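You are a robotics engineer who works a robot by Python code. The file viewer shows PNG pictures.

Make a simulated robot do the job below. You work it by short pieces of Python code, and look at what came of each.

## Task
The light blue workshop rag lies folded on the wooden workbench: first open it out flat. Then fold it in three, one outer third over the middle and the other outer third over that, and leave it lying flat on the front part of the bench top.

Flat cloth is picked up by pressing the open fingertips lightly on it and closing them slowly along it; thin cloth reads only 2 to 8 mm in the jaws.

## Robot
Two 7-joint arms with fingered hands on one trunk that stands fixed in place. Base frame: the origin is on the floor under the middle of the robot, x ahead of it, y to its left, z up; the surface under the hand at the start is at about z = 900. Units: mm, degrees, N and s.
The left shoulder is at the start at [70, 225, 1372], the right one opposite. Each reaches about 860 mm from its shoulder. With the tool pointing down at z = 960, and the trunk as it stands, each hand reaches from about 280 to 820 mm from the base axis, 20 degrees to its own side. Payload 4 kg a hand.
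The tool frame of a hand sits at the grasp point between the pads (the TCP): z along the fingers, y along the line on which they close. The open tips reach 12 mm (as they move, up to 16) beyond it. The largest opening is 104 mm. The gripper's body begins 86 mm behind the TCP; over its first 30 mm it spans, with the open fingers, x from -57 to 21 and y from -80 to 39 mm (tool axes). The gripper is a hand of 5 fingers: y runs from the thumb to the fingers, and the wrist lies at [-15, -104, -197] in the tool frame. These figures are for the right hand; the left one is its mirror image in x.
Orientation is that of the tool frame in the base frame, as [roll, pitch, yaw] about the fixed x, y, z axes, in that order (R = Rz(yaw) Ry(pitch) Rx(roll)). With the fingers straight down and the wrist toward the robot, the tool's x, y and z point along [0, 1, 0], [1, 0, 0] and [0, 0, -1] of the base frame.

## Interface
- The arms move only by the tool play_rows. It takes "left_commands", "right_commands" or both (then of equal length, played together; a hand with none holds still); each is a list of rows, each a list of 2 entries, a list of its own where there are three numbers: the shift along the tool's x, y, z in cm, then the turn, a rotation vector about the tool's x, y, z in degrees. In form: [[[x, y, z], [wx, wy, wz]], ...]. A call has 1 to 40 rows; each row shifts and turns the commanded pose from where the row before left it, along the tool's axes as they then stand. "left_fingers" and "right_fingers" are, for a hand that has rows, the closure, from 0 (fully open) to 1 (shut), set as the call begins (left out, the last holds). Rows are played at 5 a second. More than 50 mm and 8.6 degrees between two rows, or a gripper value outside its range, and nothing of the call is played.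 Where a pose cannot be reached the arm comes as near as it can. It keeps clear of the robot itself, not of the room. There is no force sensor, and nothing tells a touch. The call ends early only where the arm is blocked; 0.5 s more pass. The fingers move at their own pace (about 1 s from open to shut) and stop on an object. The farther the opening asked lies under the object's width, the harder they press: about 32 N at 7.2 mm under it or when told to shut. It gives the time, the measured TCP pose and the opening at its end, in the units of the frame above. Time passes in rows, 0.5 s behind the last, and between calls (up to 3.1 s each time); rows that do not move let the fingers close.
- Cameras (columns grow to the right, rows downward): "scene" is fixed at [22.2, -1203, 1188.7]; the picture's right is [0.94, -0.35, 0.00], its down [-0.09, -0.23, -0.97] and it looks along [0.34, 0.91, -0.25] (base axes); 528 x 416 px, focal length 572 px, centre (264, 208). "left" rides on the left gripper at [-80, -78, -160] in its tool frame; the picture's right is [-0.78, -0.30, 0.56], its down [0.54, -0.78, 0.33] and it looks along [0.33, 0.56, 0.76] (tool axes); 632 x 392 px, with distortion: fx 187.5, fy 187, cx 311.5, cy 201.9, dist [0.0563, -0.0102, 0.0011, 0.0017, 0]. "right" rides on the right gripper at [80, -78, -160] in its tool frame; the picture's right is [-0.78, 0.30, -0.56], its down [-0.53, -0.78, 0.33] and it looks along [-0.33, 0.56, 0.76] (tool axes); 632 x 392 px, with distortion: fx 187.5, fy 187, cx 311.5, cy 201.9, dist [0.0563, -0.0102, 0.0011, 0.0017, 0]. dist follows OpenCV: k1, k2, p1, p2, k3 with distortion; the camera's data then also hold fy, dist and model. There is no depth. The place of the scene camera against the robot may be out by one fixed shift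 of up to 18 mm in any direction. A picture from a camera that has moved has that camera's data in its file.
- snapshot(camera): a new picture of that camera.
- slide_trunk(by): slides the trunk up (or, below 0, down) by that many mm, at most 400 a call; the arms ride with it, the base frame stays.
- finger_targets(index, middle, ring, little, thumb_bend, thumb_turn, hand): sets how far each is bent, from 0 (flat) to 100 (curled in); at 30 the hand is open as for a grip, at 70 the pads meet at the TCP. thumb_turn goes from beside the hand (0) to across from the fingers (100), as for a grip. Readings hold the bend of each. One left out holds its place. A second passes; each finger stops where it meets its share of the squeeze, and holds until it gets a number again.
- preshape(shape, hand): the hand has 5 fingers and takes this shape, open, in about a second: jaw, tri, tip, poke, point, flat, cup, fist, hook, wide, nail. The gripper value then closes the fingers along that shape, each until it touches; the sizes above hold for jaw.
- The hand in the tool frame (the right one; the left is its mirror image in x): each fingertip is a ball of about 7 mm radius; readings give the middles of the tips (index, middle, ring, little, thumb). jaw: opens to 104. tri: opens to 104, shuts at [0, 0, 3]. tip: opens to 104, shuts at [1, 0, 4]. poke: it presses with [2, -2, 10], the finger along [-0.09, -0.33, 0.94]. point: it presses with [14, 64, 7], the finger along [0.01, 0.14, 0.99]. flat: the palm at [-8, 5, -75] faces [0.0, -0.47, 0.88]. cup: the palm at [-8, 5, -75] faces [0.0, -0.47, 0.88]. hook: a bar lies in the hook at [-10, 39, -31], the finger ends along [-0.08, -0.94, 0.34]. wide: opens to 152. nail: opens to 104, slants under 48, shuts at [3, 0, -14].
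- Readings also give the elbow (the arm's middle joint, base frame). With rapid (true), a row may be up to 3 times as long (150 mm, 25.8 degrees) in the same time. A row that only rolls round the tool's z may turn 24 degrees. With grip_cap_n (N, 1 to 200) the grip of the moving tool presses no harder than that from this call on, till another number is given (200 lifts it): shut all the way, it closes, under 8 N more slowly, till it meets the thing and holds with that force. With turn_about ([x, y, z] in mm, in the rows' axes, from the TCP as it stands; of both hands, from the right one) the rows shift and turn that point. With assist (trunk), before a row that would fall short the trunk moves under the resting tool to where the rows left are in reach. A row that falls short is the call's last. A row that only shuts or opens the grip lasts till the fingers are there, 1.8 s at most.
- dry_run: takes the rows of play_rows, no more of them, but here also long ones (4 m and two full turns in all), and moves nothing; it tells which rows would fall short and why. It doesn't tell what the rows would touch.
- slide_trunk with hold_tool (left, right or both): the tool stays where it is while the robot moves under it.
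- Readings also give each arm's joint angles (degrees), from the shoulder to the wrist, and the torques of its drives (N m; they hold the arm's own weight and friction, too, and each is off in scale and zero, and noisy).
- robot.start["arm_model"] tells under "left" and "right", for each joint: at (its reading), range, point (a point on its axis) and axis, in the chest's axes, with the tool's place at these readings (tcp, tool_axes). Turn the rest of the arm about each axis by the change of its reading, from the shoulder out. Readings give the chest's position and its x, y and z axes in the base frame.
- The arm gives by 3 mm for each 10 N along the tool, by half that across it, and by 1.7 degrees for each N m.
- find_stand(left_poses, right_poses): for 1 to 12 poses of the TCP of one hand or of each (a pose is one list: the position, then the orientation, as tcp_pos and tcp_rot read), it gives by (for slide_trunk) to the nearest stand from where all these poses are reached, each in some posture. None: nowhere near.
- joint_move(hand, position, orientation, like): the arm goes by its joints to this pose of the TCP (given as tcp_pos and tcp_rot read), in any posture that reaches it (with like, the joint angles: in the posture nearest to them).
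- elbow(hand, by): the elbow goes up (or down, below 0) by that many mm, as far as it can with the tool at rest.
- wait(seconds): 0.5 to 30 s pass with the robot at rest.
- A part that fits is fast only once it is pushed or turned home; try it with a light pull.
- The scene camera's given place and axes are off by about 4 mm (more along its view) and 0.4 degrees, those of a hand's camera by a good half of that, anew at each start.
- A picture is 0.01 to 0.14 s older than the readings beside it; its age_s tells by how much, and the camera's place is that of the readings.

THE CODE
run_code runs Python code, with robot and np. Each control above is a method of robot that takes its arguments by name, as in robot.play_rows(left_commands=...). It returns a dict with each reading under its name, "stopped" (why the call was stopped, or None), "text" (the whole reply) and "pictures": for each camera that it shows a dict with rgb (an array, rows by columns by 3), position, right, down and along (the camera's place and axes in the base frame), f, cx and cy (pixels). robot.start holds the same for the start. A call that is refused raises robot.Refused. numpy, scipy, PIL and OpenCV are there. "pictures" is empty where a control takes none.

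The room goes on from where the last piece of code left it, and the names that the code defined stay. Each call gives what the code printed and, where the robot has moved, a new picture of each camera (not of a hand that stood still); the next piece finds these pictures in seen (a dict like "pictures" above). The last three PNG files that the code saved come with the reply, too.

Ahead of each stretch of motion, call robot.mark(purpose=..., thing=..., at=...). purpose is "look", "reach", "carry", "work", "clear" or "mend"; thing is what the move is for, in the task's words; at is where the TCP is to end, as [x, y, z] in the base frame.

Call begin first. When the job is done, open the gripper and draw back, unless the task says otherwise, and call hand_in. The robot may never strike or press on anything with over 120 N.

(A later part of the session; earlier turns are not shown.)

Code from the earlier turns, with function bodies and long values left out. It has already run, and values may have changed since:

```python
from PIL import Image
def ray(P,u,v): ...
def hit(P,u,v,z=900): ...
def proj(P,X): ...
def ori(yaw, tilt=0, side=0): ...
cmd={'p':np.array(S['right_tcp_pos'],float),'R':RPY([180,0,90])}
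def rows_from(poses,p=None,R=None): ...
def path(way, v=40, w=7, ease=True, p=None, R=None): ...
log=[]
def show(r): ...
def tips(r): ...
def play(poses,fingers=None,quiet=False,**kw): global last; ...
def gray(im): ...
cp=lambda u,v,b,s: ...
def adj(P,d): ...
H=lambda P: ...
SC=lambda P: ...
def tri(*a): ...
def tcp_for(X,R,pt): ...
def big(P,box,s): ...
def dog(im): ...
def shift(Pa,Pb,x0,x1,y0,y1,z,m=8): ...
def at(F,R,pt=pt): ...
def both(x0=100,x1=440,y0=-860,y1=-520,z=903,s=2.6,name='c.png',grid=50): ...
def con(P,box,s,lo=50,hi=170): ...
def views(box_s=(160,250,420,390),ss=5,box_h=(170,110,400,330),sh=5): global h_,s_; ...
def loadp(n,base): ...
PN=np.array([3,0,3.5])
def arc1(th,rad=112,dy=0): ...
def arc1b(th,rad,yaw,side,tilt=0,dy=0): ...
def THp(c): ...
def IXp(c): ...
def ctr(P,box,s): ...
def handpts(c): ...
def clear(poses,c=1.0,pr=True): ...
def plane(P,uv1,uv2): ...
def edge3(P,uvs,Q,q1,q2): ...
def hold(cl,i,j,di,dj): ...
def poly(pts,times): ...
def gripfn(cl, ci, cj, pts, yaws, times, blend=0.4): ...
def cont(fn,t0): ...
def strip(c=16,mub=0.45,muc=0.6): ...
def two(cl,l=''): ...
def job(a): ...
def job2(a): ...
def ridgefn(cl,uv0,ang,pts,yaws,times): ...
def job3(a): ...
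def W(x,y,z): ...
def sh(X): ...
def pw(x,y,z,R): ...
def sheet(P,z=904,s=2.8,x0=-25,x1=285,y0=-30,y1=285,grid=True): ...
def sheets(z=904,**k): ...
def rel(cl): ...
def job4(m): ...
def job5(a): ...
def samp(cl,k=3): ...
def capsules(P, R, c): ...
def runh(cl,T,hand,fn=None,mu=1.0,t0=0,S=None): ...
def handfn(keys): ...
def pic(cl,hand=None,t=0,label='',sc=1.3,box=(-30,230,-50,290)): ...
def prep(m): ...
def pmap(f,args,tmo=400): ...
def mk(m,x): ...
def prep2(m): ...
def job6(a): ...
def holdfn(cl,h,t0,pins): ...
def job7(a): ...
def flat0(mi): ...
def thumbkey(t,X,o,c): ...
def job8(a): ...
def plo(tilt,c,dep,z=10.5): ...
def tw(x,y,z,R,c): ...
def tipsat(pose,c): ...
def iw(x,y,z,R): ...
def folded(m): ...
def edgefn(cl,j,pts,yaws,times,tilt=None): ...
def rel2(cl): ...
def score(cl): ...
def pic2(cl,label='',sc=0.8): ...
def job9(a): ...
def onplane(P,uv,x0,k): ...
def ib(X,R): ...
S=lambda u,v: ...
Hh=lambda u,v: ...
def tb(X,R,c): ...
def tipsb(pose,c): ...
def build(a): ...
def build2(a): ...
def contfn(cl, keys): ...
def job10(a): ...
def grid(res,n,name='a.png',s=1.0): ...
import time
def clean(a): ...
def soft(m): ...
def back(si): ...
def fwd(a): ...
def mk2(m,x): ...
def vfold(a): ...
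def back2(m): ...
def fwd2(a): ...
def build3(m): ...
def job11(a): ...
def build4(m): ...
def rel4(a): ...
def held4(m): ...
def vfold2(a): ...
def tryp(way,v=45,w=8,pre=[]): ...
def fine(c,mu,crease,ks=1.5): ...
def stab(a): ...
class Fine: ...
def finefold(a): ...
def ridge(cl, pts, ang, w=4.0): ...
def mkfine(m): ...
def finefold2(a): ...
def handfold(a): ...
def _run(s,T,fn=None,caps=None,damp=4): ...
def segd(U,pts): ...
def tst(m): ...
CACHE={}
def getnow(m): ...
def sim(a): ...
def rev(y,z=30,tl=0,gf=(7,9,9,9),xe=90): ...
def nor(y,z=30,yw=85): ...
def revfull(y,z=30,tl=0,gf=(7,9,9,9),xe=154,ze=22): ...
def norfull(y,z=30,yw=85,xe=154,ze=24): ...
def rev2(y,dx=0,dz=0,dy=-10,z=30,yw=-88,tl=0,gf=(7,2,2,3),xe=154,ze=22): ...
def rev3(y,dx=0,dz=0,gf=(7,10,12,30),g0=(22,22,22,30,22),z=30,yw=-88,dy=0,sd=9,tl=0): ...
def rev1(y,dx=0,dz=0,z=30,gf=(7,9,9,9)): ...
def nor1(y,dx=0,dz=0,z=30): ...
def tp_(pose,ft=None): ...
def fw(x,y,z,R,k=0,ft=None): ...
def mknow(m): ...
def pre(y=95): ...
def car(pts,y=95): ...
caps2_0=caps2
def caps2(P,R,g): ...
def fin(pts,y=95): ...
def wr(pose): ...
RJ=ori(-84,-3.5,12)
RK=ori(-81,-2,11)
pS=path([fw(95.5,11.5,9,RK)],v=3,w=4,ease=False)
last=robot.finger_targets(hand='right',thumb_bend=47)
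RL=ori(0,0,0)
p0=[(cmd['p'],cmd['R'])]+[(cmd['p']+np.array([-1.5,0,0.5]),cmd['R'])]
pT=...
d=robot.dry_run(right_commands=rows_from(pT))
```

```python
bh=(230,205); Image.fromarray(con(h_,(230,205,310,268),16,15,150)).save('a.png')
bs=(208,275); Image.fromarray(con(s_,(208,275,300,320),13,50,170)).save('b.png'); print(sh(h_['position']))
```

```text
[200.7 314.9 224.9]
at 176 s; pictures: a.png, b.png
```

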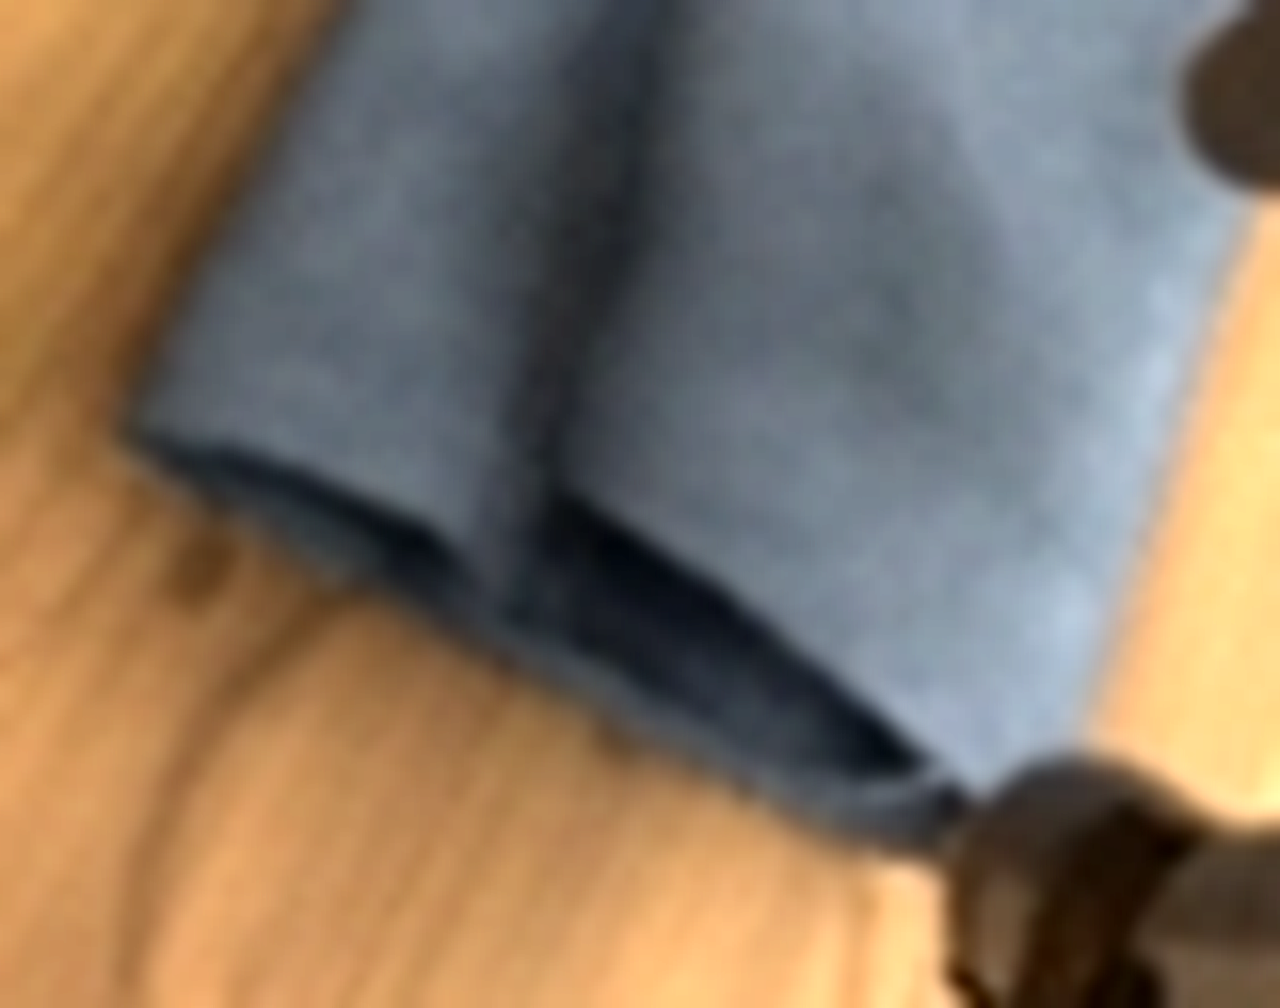

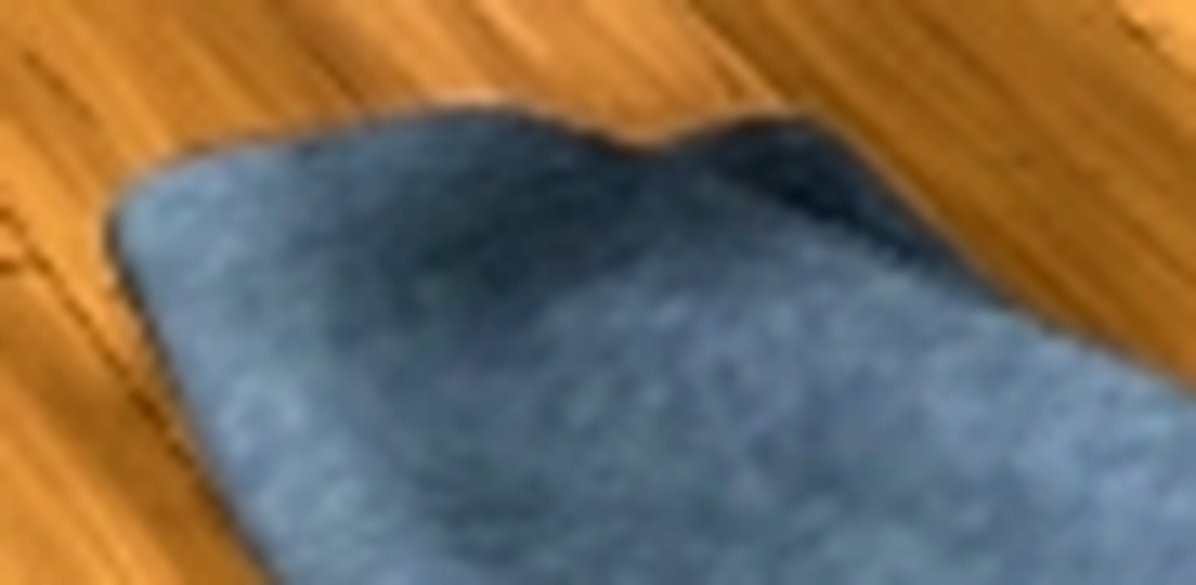

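```python
es=[cp(*q,bs,13) for q in [(108,225),(125,188),(180,160),(300,138),(420,110),(500,104),(570,125),(645,150),(720,125),(790,110),(830,130)]]
esd=np.vstack([np.linspace(es[i],es[i+1],12) for i in range(len(es)-1)])
for q in [(975,800),(900,735),(800,655),(700,575),(620,520),(565,485),(450,540),(330,480),(230,445),(130,432)]:
    q=cp(*q,bh,16); c=[tri((s_,u),(h_,q)) for u in esd]; e=np.array([r[1][0]+r[1][1] for r in c]); k=np.argmin(e)
    print(sh(c[k][0]).round().tolist(),round(float(e[k]),1),end=' | ')
print()
print('base edge',[sh(hit(h_,*cp(*q,bh,16),z=903.5)).round().tolist() for q in [(130,445),(400,600),(700,770),(860,850),(930,850)]])
print('flap1',[sh(hit(h_,*cp(*q,bh,16),z=z)).round().tolist() for q,z in [((520,615),906),((700,725),906),((850,795),907),((940,772),910)]])
print('roll',[sh(hit(h_,*cp(*q,(200,110),6),z=z)).round().tolist() for q,z in [((385,745),914),((420,620),915),((432,480),916),((420,400),916),((460,290),915)]])
print('thumb seen',sh(hit(h_,*cp(585,900,(200,110),6),z=968)).round(), 'index',sh(hit(h_,*cp(657,605,(200,110),6),z=967.6)).round())
```

```text
[108.0, 250.0, 17.0] 0.4 | [116.0, 248.0, 18.0] 0.2 | [126.0, 247.0, 20.0] 0.2 | [136.0, 245.0, 20.0] 0.2 | [142.0, 244.0, 17.0] 0.2 | [146.0, 242.0, 16.0] 0.2 | [151.0, 248.0, 12.0] 0.2 | [161.0, 249.0, 13.0] 0.2 | [168.0, 249.0, 12.0] 0.0 | [173.0, 251.0, 9.0] 2.2 | 
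base edge [[173.0, 249.0, 2.0], [150.0, 251.0, 2.0], [124.0, 252.0, 2.0], [109.0, 253.0, 2.0], [103.0, 250.0, 2.0]]
flap1 [[142.0, 249.0, 4.0], [126.0, 250.0, 4.0], [113.0, 250.0, 5.0], [108.0, 246.0, 8.0]]
roll [[147.0, 241.0, 12.0], [152.0, 214.0, 13.0], [163.0, 184.0, 14.0], [174.0, 168.0, 14.0], [178.0, 134.0, 13.0]]
thumb seen [122. 267.  66.] index [127. 214.  66.]
at 176 s; pictures: none, as the robot has not moved
```

```python
def mktuck(c,yl):
    cl=Fine(c,0.25,0,yl=yl,nx=20); u,v=cl.uv.T.copy(); 
    # diagonal roll-under of the far corner, in the flat sheet (it goes to the top face's side)
    A=np.array([0,160.]); B=np.array([46,253.5]); t=(B-A)/np.linalg.norm(B-A); n=np.array([-t[1],t[0]]); s=(cl.uv-A)@n; r=5.0
    a=np.clip(s/r,0,np.pi); P=cl.uv+np.outer(np.where(s>0,r*np.sin(a)-np.maximum(0,s-np.pi*r)-s,0),n); h=r*(1-np.cos(a))
    # main fold at x=xf, radius R
    R=8.0; xf=105.; s=xf-P[:,0]; a=np.clip(s/R,0,np.pi); x=np.where(s>0,xf-(R-h)*np.sin(a)+np.maximum(0,s-np.pi*R),P[:,0]); z=1+np.where(s>0,R-(R-h)*np.cos(a),0)
    cl.x=np.c_[x,P[:,1]-2,z]; base=[cl.idx(cl.nx-1,j) for j in range(cl.ny)]; XB=cl.x[base].copy(); cl.pin=base
    cl.run(0.5,lambda t:XB,lambda t:HUMP,damp=12); return cl,base,XB
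HUMP=[(np.array([165.,200,1]),np.array([163.,250,3]),9.0),(np.array([168.,0,3]),np.array([168.,205,2]),7.0)]
def caps2(P,R,g): return caps2_0(P,R,g)+HUMP
for k in ((20,1.0),(19,0.7)):
    CACHE[k]=mktuck(*k); cl=CACHE[k][0]; print(k,cl.x[[cl.idx(i,39) for i in (0,3,5,7,8,10,12,14)]].round().astype(int).tolist(),cl.x[[cl.idx(0,j) for j in (10,20,25,30)]].round().astype(int).tolist())
def dfix(xl,zl,roll,xe=120,x0=134,back=1):
    O=(40,40,40)
    return [(0,x0,245,19,0,20,0,22,*O,20),(0.2,x0,226,19,0,20,0,22,*O,20),(0.5,x0,235,14,0,8,0,7,*O,8),(0.9,xl,238,zl,0,8,roll,7,*O,8),(1.15,xl,238,zl,0,8,roll,7,*O,8),
            (1.5,xl-3,240,26,0,8,0,7,*O,8),(1.8,xe,241,18,0,8,0,7,*O,8),(2.0,xe,243,20,0,8,0,20,*O,20),(2.3,xe,262,35,0,8,0,20,*O,20)]
t0=time.time()
A_=[(k,n,ks,0.5,(0.5,1.15,1.5,2.5),1.8) for n,ks in (('z40',dfix(138,40,0)),('z55',dfix(135,55,0)),('z45 r25',dfix(135,45,25)),('z55 r25',dfix(128,55,25))) for k in ((20,1.0),(19,0.7))]
rv=pmap(sim,A_,tmo=1200)
rv=[r if isinstance(r,str) else (r[0][:150],r[1]) for r in rv]; grid(rv,2,s=1.25); print(time.time()-t0)
```

```text
(20, 1.0) [[125, 223, 6], [137, 238, 6], [141, 247, 13], [132, 249, 22], [126, 250, 24], [113, 250, 25], [101, 250, 21], [96, 251, 10]] [[183, 64, 10], [182, 129, 10], [180, 161, 10], [172, 190, 11]]
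(19, 0.7) [[125, 222, 6], [137, 238, 6], [142, 247, 12], [133, 250, 20], [127, 250, 21], [114, 250, 22], [102, 250, 19], [96, 251, 9]] [[183, 64, 10], [183, 129, 10], [181, 161, 10], [173, 189, 11]]
104.99875402450562
at 176 s; pictures: a.png
```

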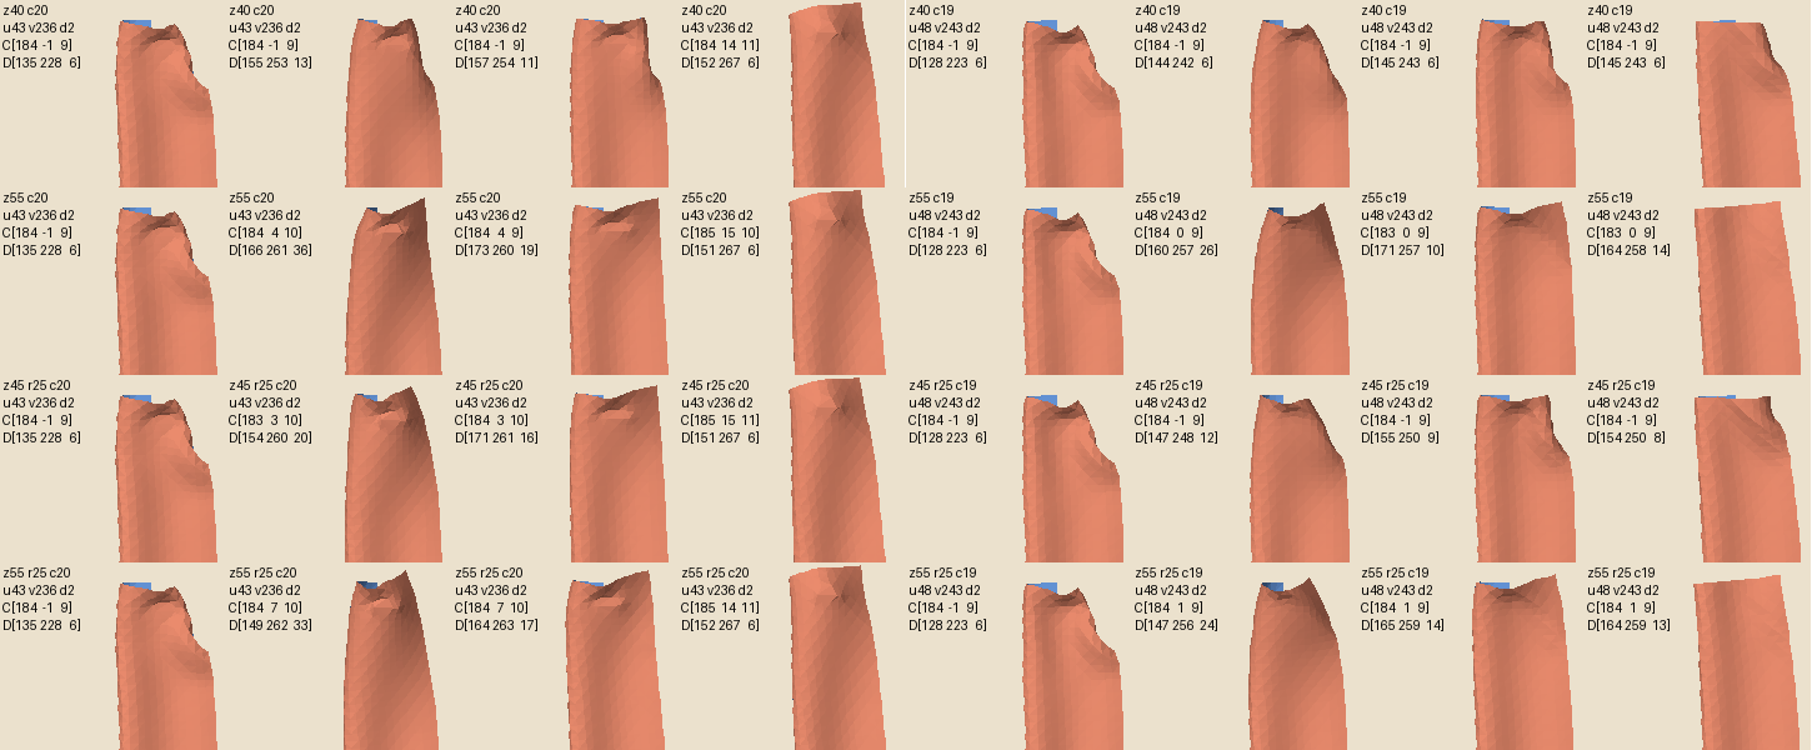

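```python
F85=np.array([[6,15,4],[-11,14.5,4],[-28,15.5,0],[-42.5,18,-12],[0,-15.8,3]])
RM=ori(0,22,-8)
way=[fw(129,266,36,ori(0,14,-5),4,F85),fw(131,262,16,RM,4,F85),fw(131,256,12,RM,4,F85),fw(131,246,12,RM,4,F85)]
pU=path(way,v=13,w=6); d=robot.dry_run(right_commands=rows_from(pU)); print(len(pU),d['text'][:60]); clear(pU,0.85)
for q in pU[-5:]: t=tp_(q,F85); print(t[0],t[1],t[2],t[4])
assert 'every row is in reach' in d['text']
robot.mark(purpose="mend", thing="light blue workshop rag", at=[float(v) for v in pU[-1][0]])
play(pU,fingers=0.83); print(np.round([sh(t) for t in tips(last)],1).tolist())
views(box_s=(195,255,305,335),ss=9,box_h=(230,170,370,300),sh=8)
```

```text
7 every row is in reach
right fingertips at the last pose, as 
{'stamp': (50, (-15, -104, -197))}
[132.9 235.3  45.4] [116.  236.7  46.6] [ 99.4 237.5  51.9] [128.2 265.9  40.4]
[134.8 234.9  34.8] [118.  236.6  36.4] [101.5 238.   42.3] [130.1 265.   27.2]
[135.7 231.9  24.8] [118.9 233.9  26.8] [102.7 236.   33.1] [131.  261.3  15. ]
[135.7 222.3  21.8] [118.9 224.3  23.9] [102.7 226.3  30.1] [131.  251.7  12. ]
[135.7 216.6  21.8] [118.9 218.6  23.9] [102.7 220.6  30.1] [131. 246.  12.]
t 177.5 stopped None tcp [218.5, -601.4, 922.7] [157.9, 7.8, -2.7] w 19.7 cmd [ 218.9 -601.2  922.7]
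  joints [-31.9, 24.9, 20.8, 109.8, -28.0, -85.7, 84.2] elbow [-70.9, -370.4, 1110.4] chest [0.5, -1.0, 1372.5]
  torq [-0.44, 8.82, 4.16, 5.01, -1.03, 0.0, -0.15] bend [63.0, 63.0, 63.0, 63.0, 62.0, 100.0]
  tips(base) [[224.8, -618.1, 924.4], [207.1, -616.8, 926.3], [191.4, -615.4, 931.9], [178.3, -613.1, 946.7], [218.7, -587.1, 913.8]]
[[136.2, 215.3, 22.4], [118.5, 217.3, 24.3], [102.9, 219.3, 29.9], [89.9, 222.1, 44.7], [131.2, 246.5, 11.8]]
at 177 s; pictures: scene, right, a.png, b.png
```

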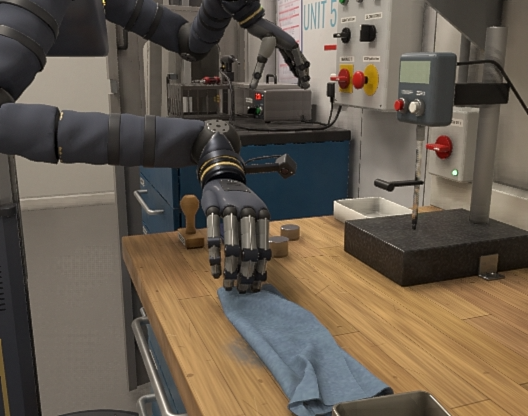

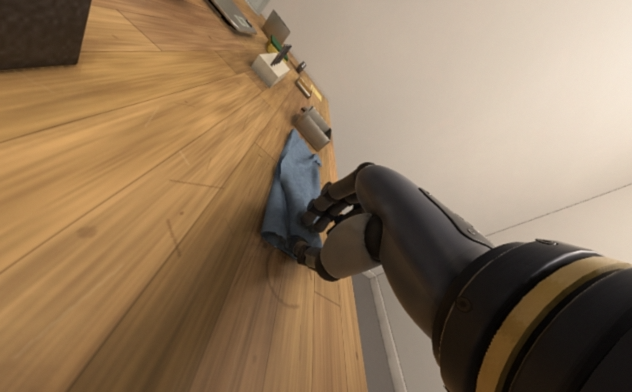

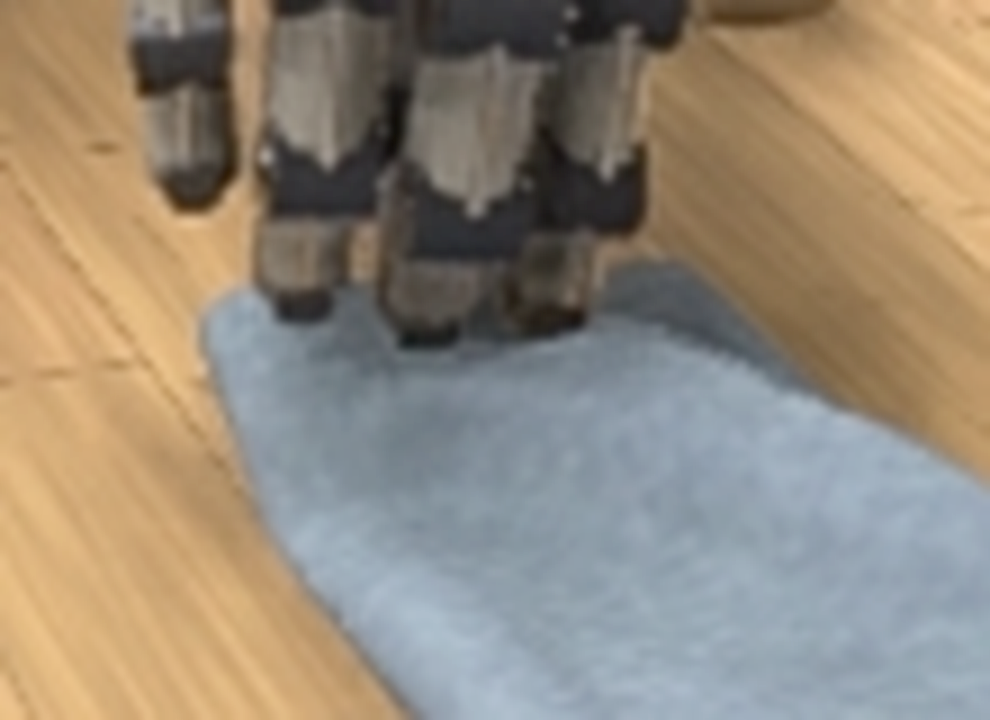

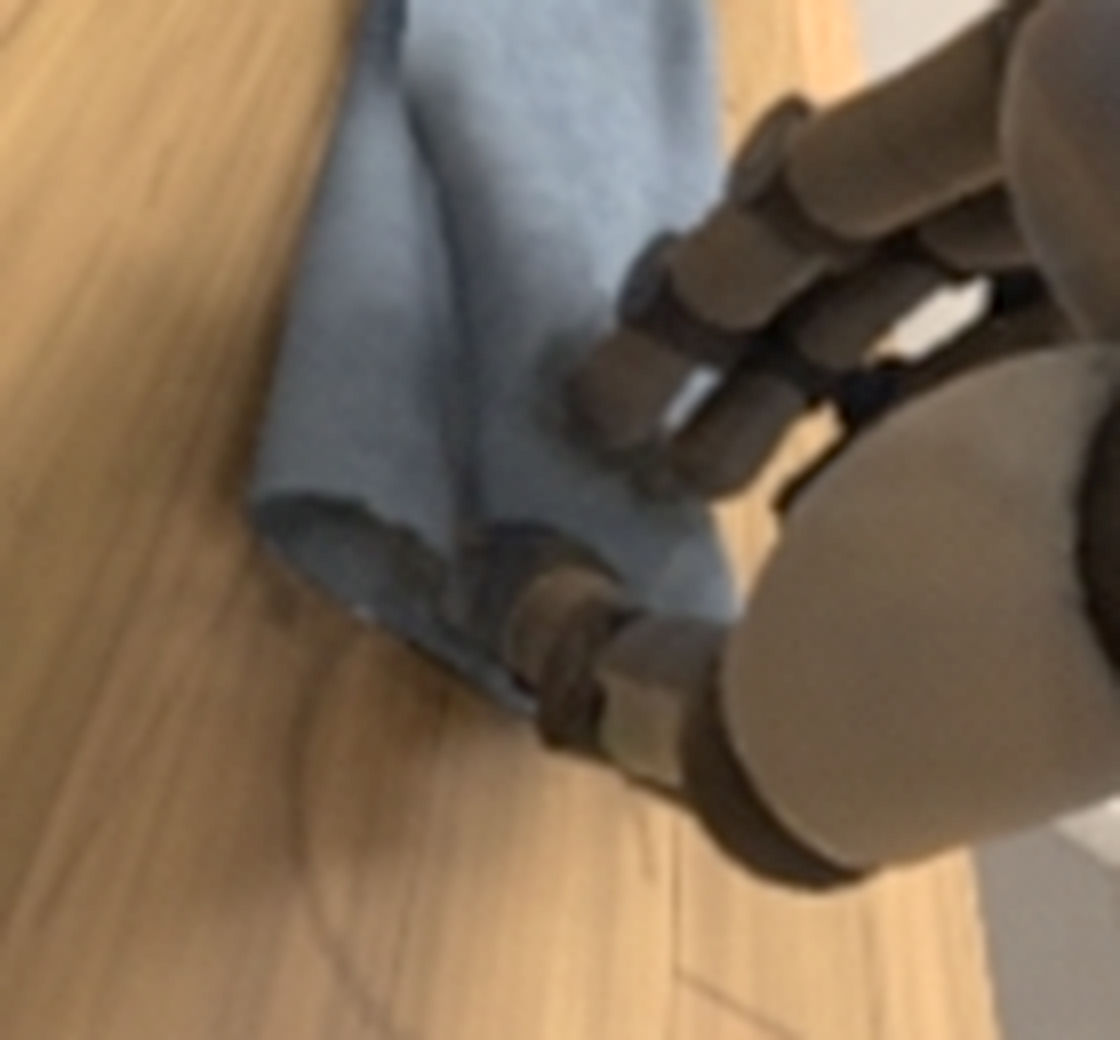

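```python
last=robot.finger_targets(hand='right',index=72,middle=63,ring=63,little=63,thumb_bend=72); log.append(last); print(last['right_bend'],last['right_grip_width'],np.round([sh(t) for t in tips(last)],1).tolist())
views(box_s=(195,255,305,335),ss=7,box_h=(250,190,350,280),sh=11)
```

```text
[70.0, 62.0, 63.0, 63.0, 71.0, 100.0] 0.0 [[136.0, 224.1, 19.7], [118.7, 217.4, 24.0], [103.1, 219.4, 29.6], [90.1, 222.2, 44.4], [131.3, 236.9, 16.7]]
at 179 s; pictures: scene, right, a.png, b.png
```

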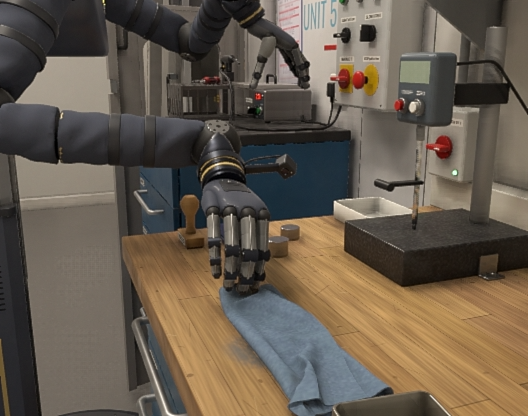

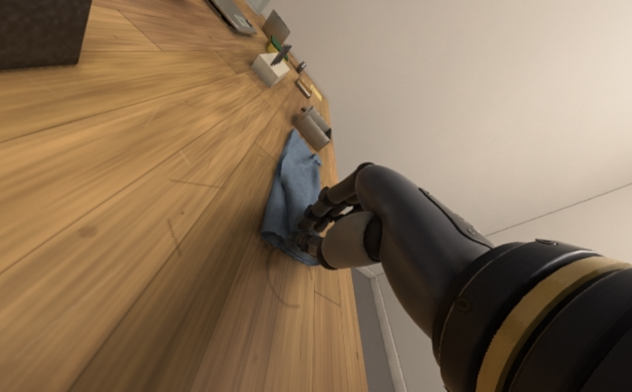

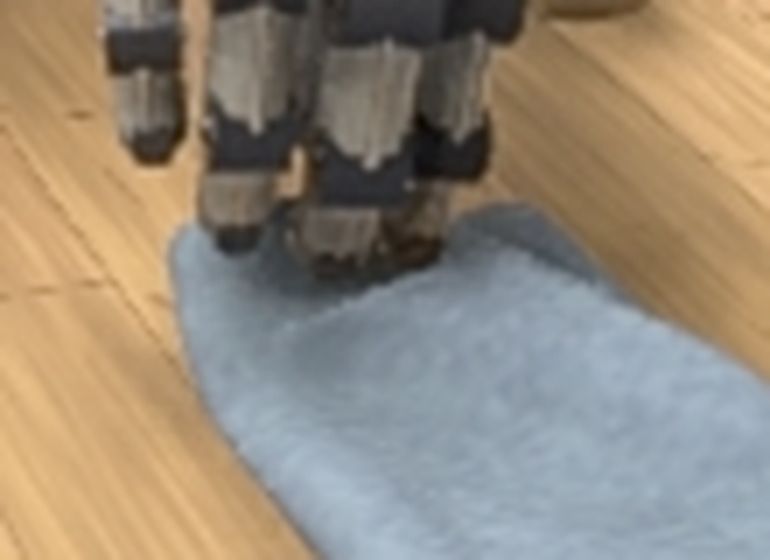

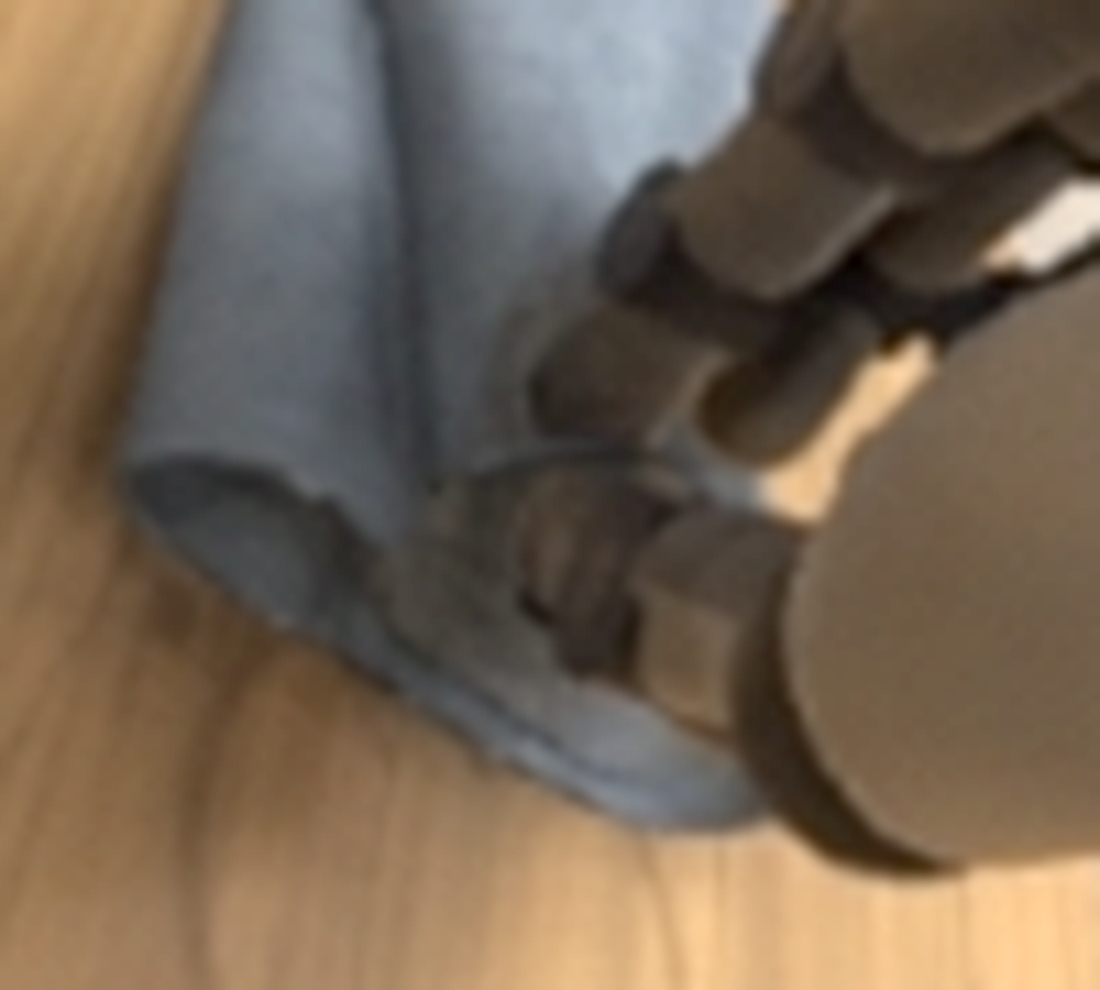

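```python
print(sh(cmd['p']+cmd['R'].apply(PN)))
pV=path([pw(134,229,38,RM),pw(133,226,57,RM)],v=13,w=6); d=robot.dry_run(right_commands=rows_from(pV)); assert 'every row is in reach' in d['text']; clear(pV)
robot.mark(purpose="mend", thing="light blue workshop rag", at=[float(v) for v in pV[-1][0]])
play(pV,quiet=True); print(np.round([sh(t) for t in tips(last)],1).tolist())
views(box_s=(195,235,415,416),ss=5,box_h=(230,130,380,310),sh=6)
```

```text
[133.3 230.9  17.1]
{}
[[136.1, 219.4, 58.3], [118.4, 211.5, 63.6], [102.8, 213.5, 69.2], [89.8, 216.3, 83.9], [129.6, 232.7, 54.5]]
at 181 s; pictures: scene, right, a.png, b.png
```

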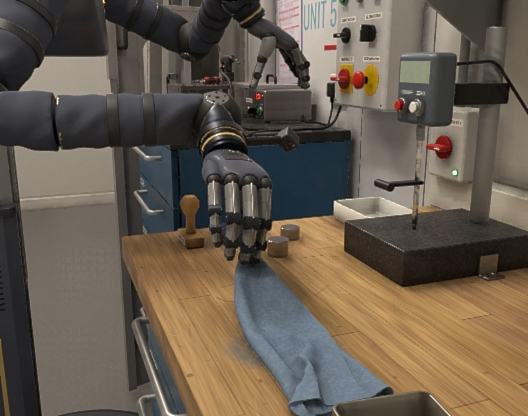

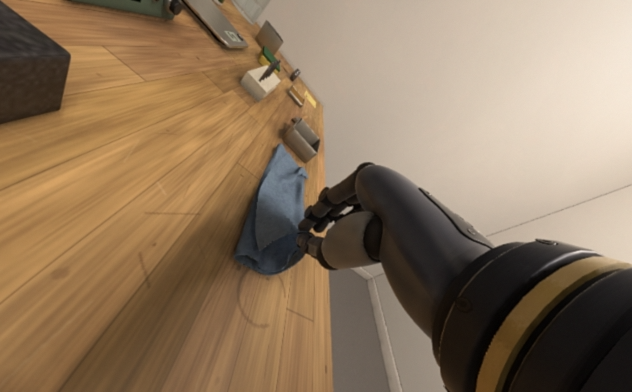

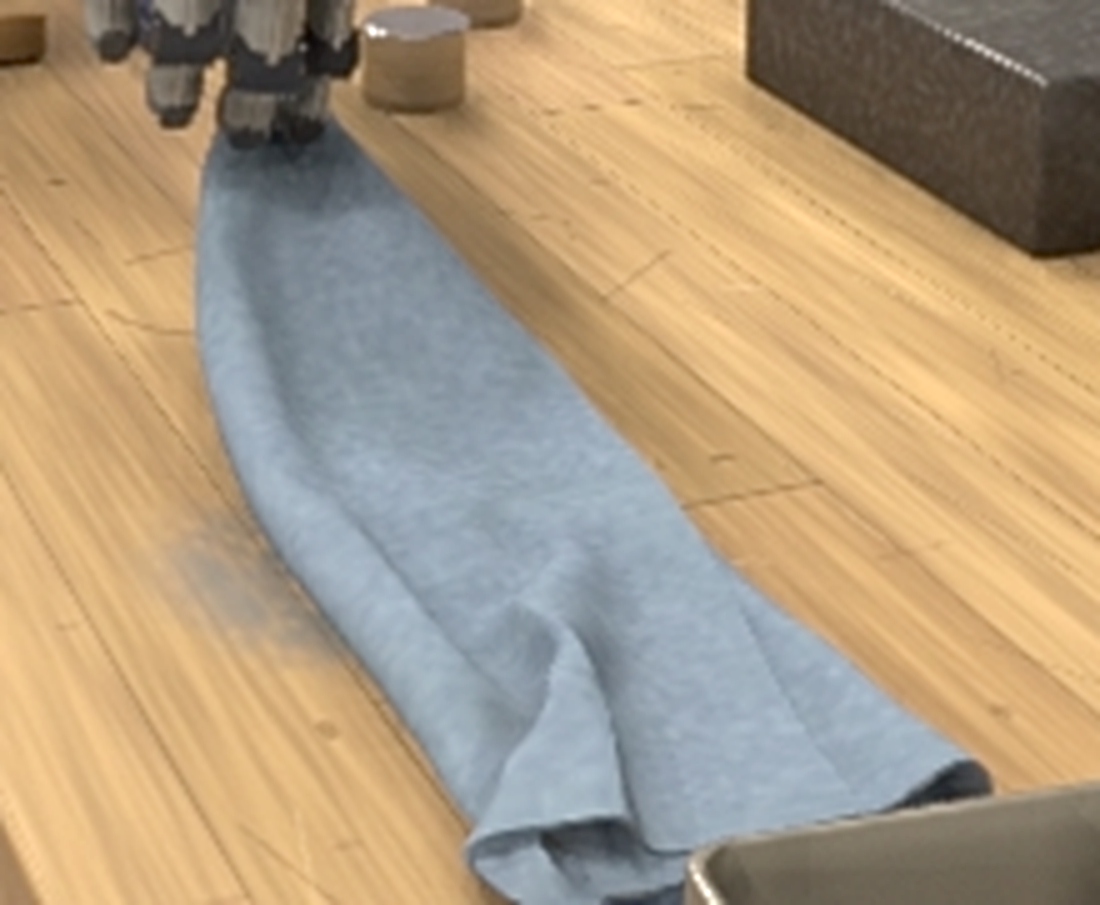

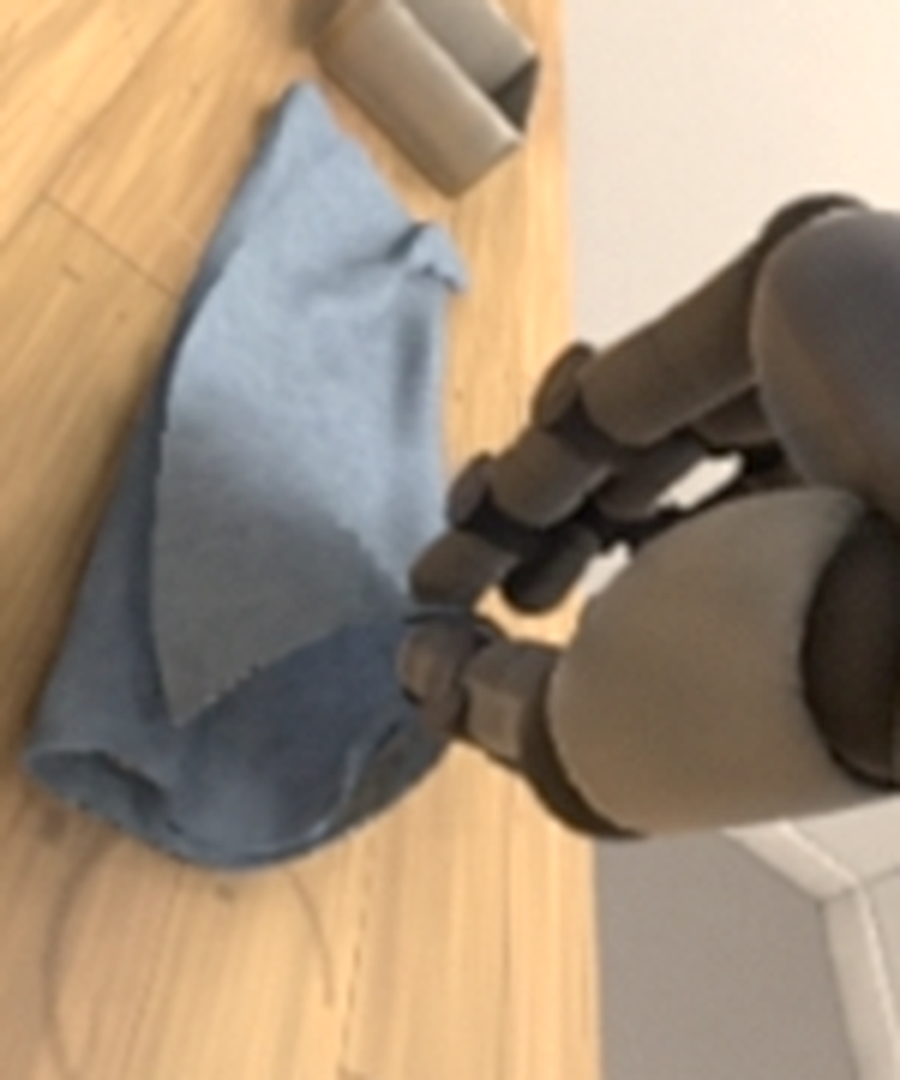

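```python
views()
sheets(904)
```

```text
at 181 s; pictures: a.png, b.png, c.png
```

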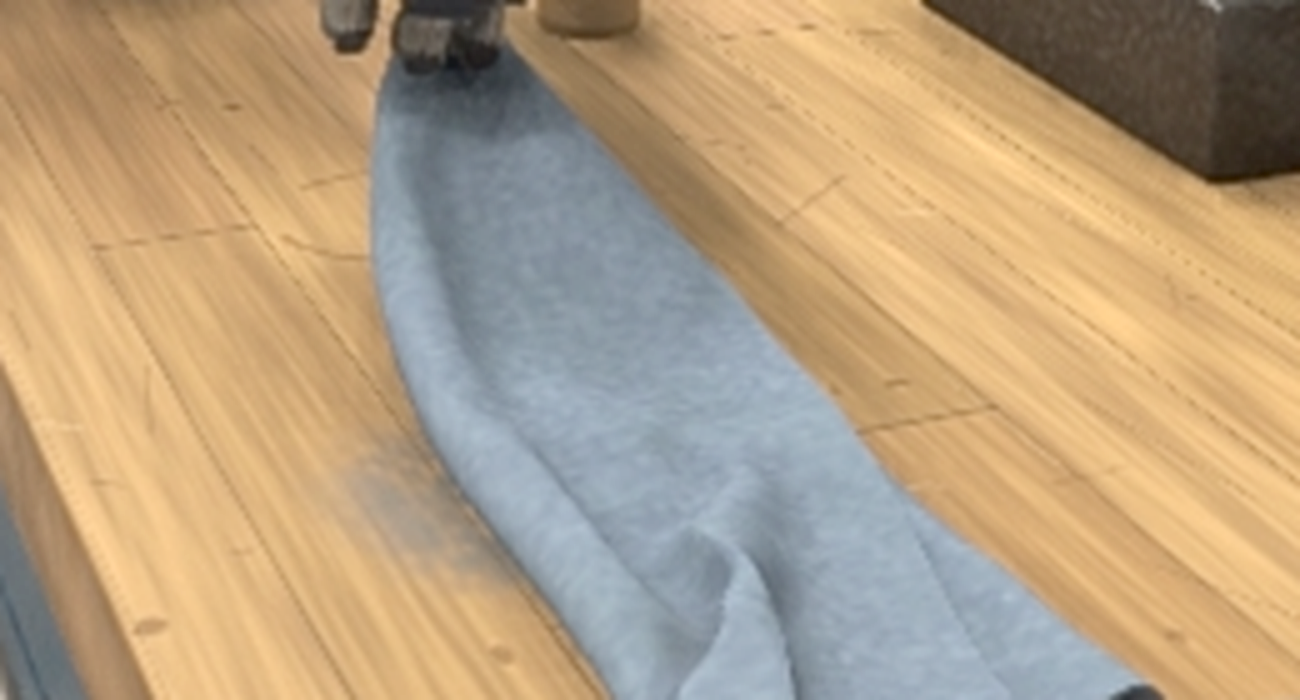

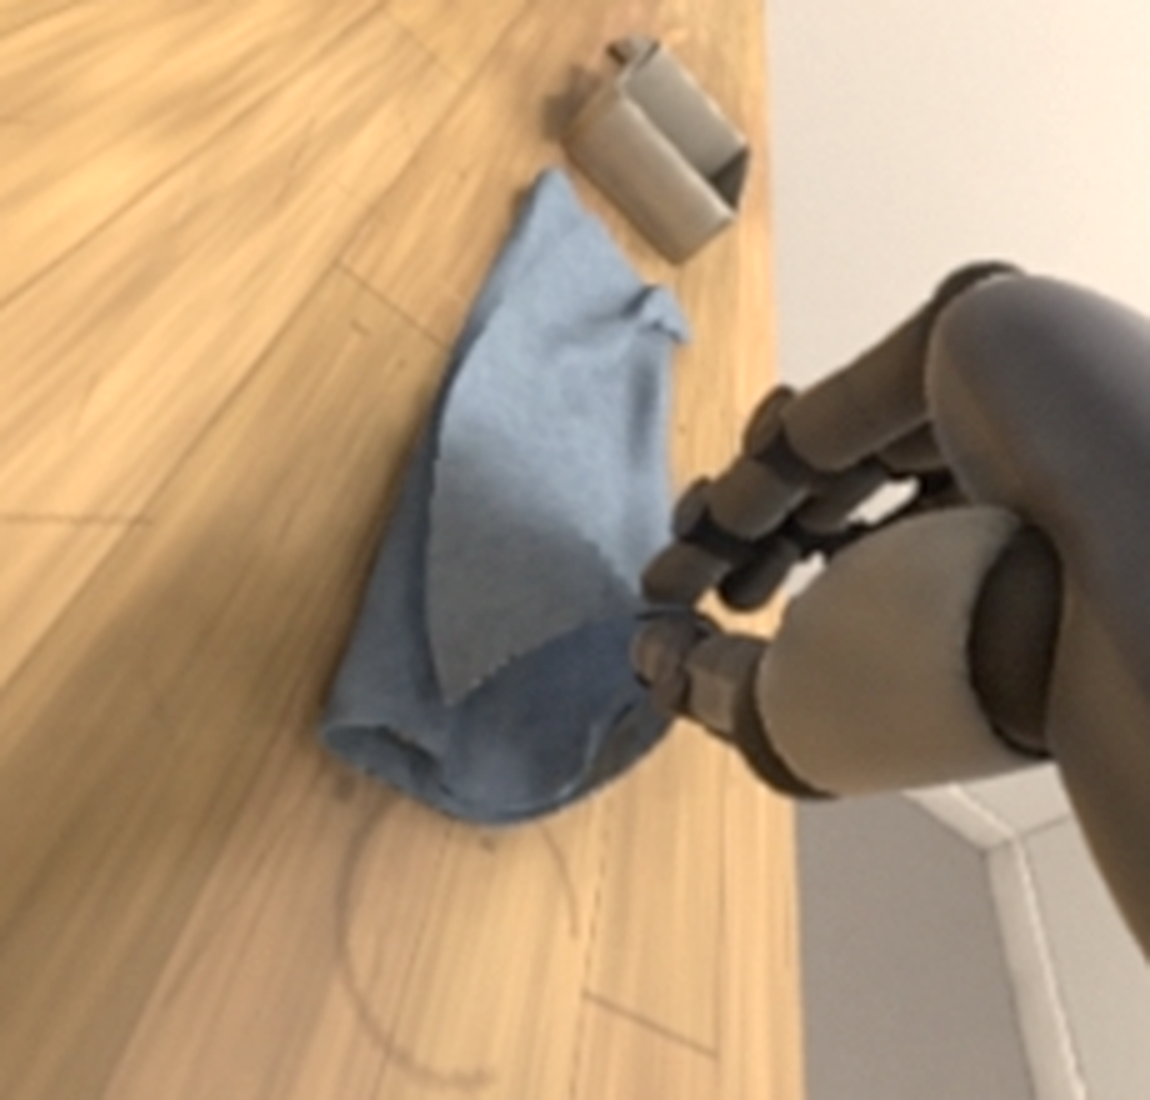

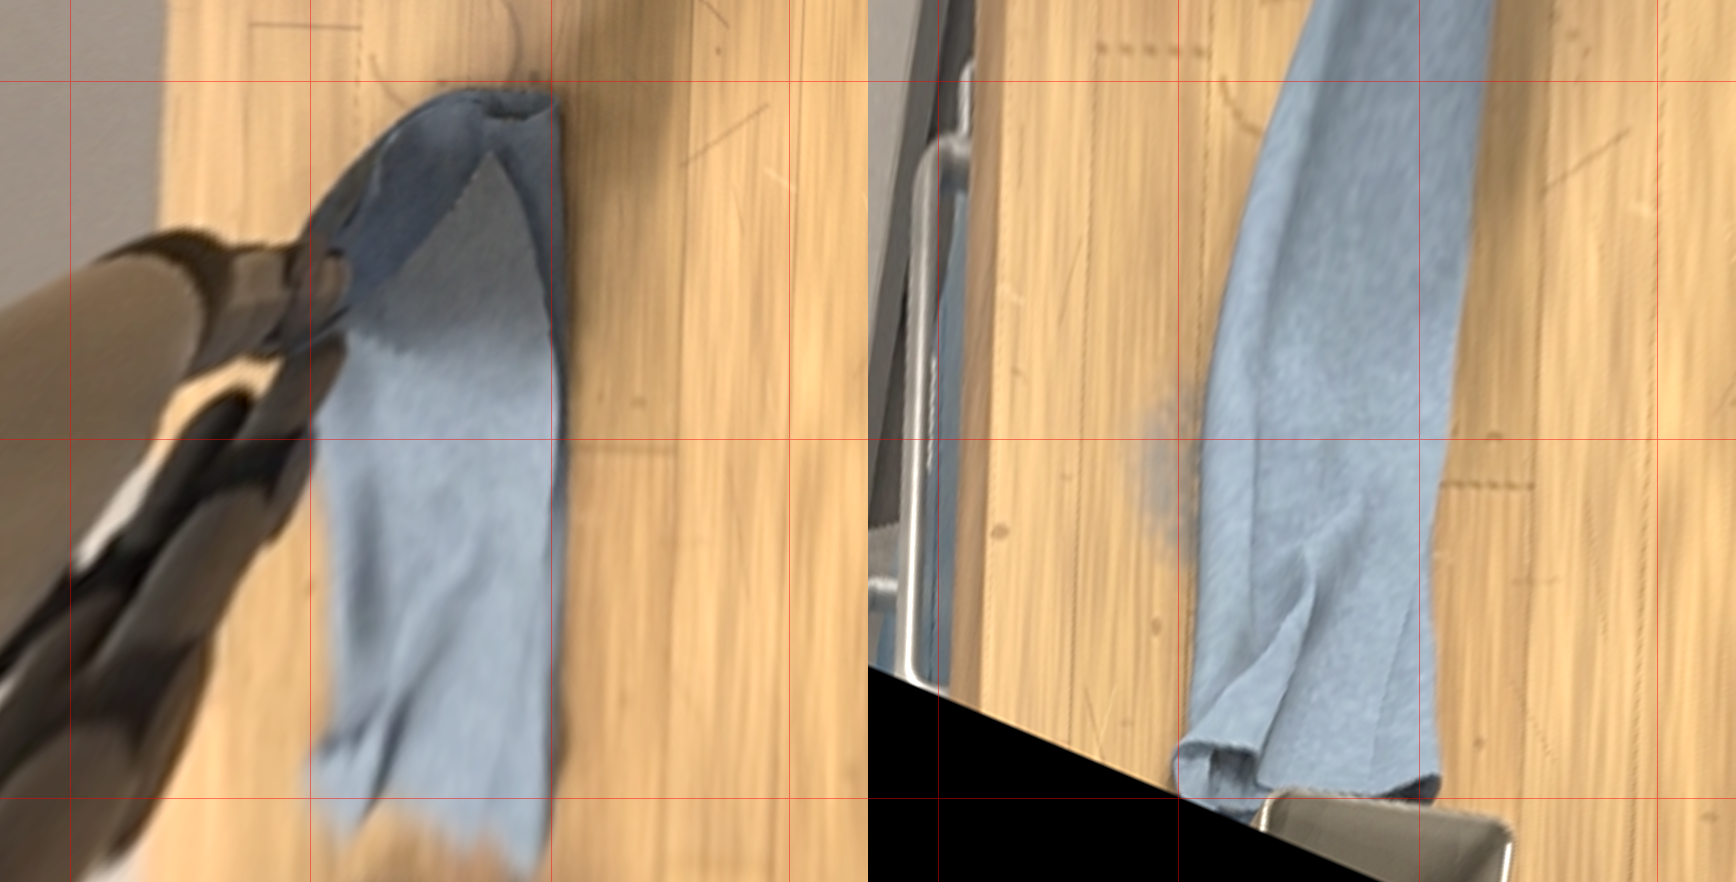

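```python
o,d=ray(h_,170+450/5-0.5,110+705/5-0.5)
pin=cmd['p']+cmd['R'].apply(PN)
print(sh(o),sh(pin))
for z in [5,10,15,20,25,30,35,40,45,50]:
    X=o+d*(902+z-o[2])/d[2]
    print(z,sh(X),np.linalg.norm(X-pin).round(1), proj(s_,X)[0].round(1))
Image.fromarray(con(h_,(220,190,320,290),10,30,150)).save('a.png')
Image.fromarray(con(s_,(200,210,340,340),8,40,200)).save('b.png')
```

```text
[235.1 351.6 162.6] [133. 226.  57.]
5 [150.9 232.9   5. ] 55.4 [261.4 295.5]
10 [153.6 236.7  10. ] 52.4 [262.3 290.2]
15 [156.2 240.5  15. ] 50.1 [263.1 285. ]
20 [158.9 244.2  20. ] 48.7 [263.9 279.8]
25 [161.6 248.   25. ] 48.2 [264.7 274.7]
30 [164.2 251.8  30. ] 48.7 [265.5 269.6]
35 [166.9 255.5  35. ] 50.1 [266.3 264.6]
40 [169.6 259.3  40. ] 52.3 [267.1 259.6]
45 [172.3 263.1  45. ] 55.3 [267.9 254.6]
50 [174.9 266.8  50. ] 58.9 [268.6 249.7]
at 181 s; pictures: a.png, b.png
```

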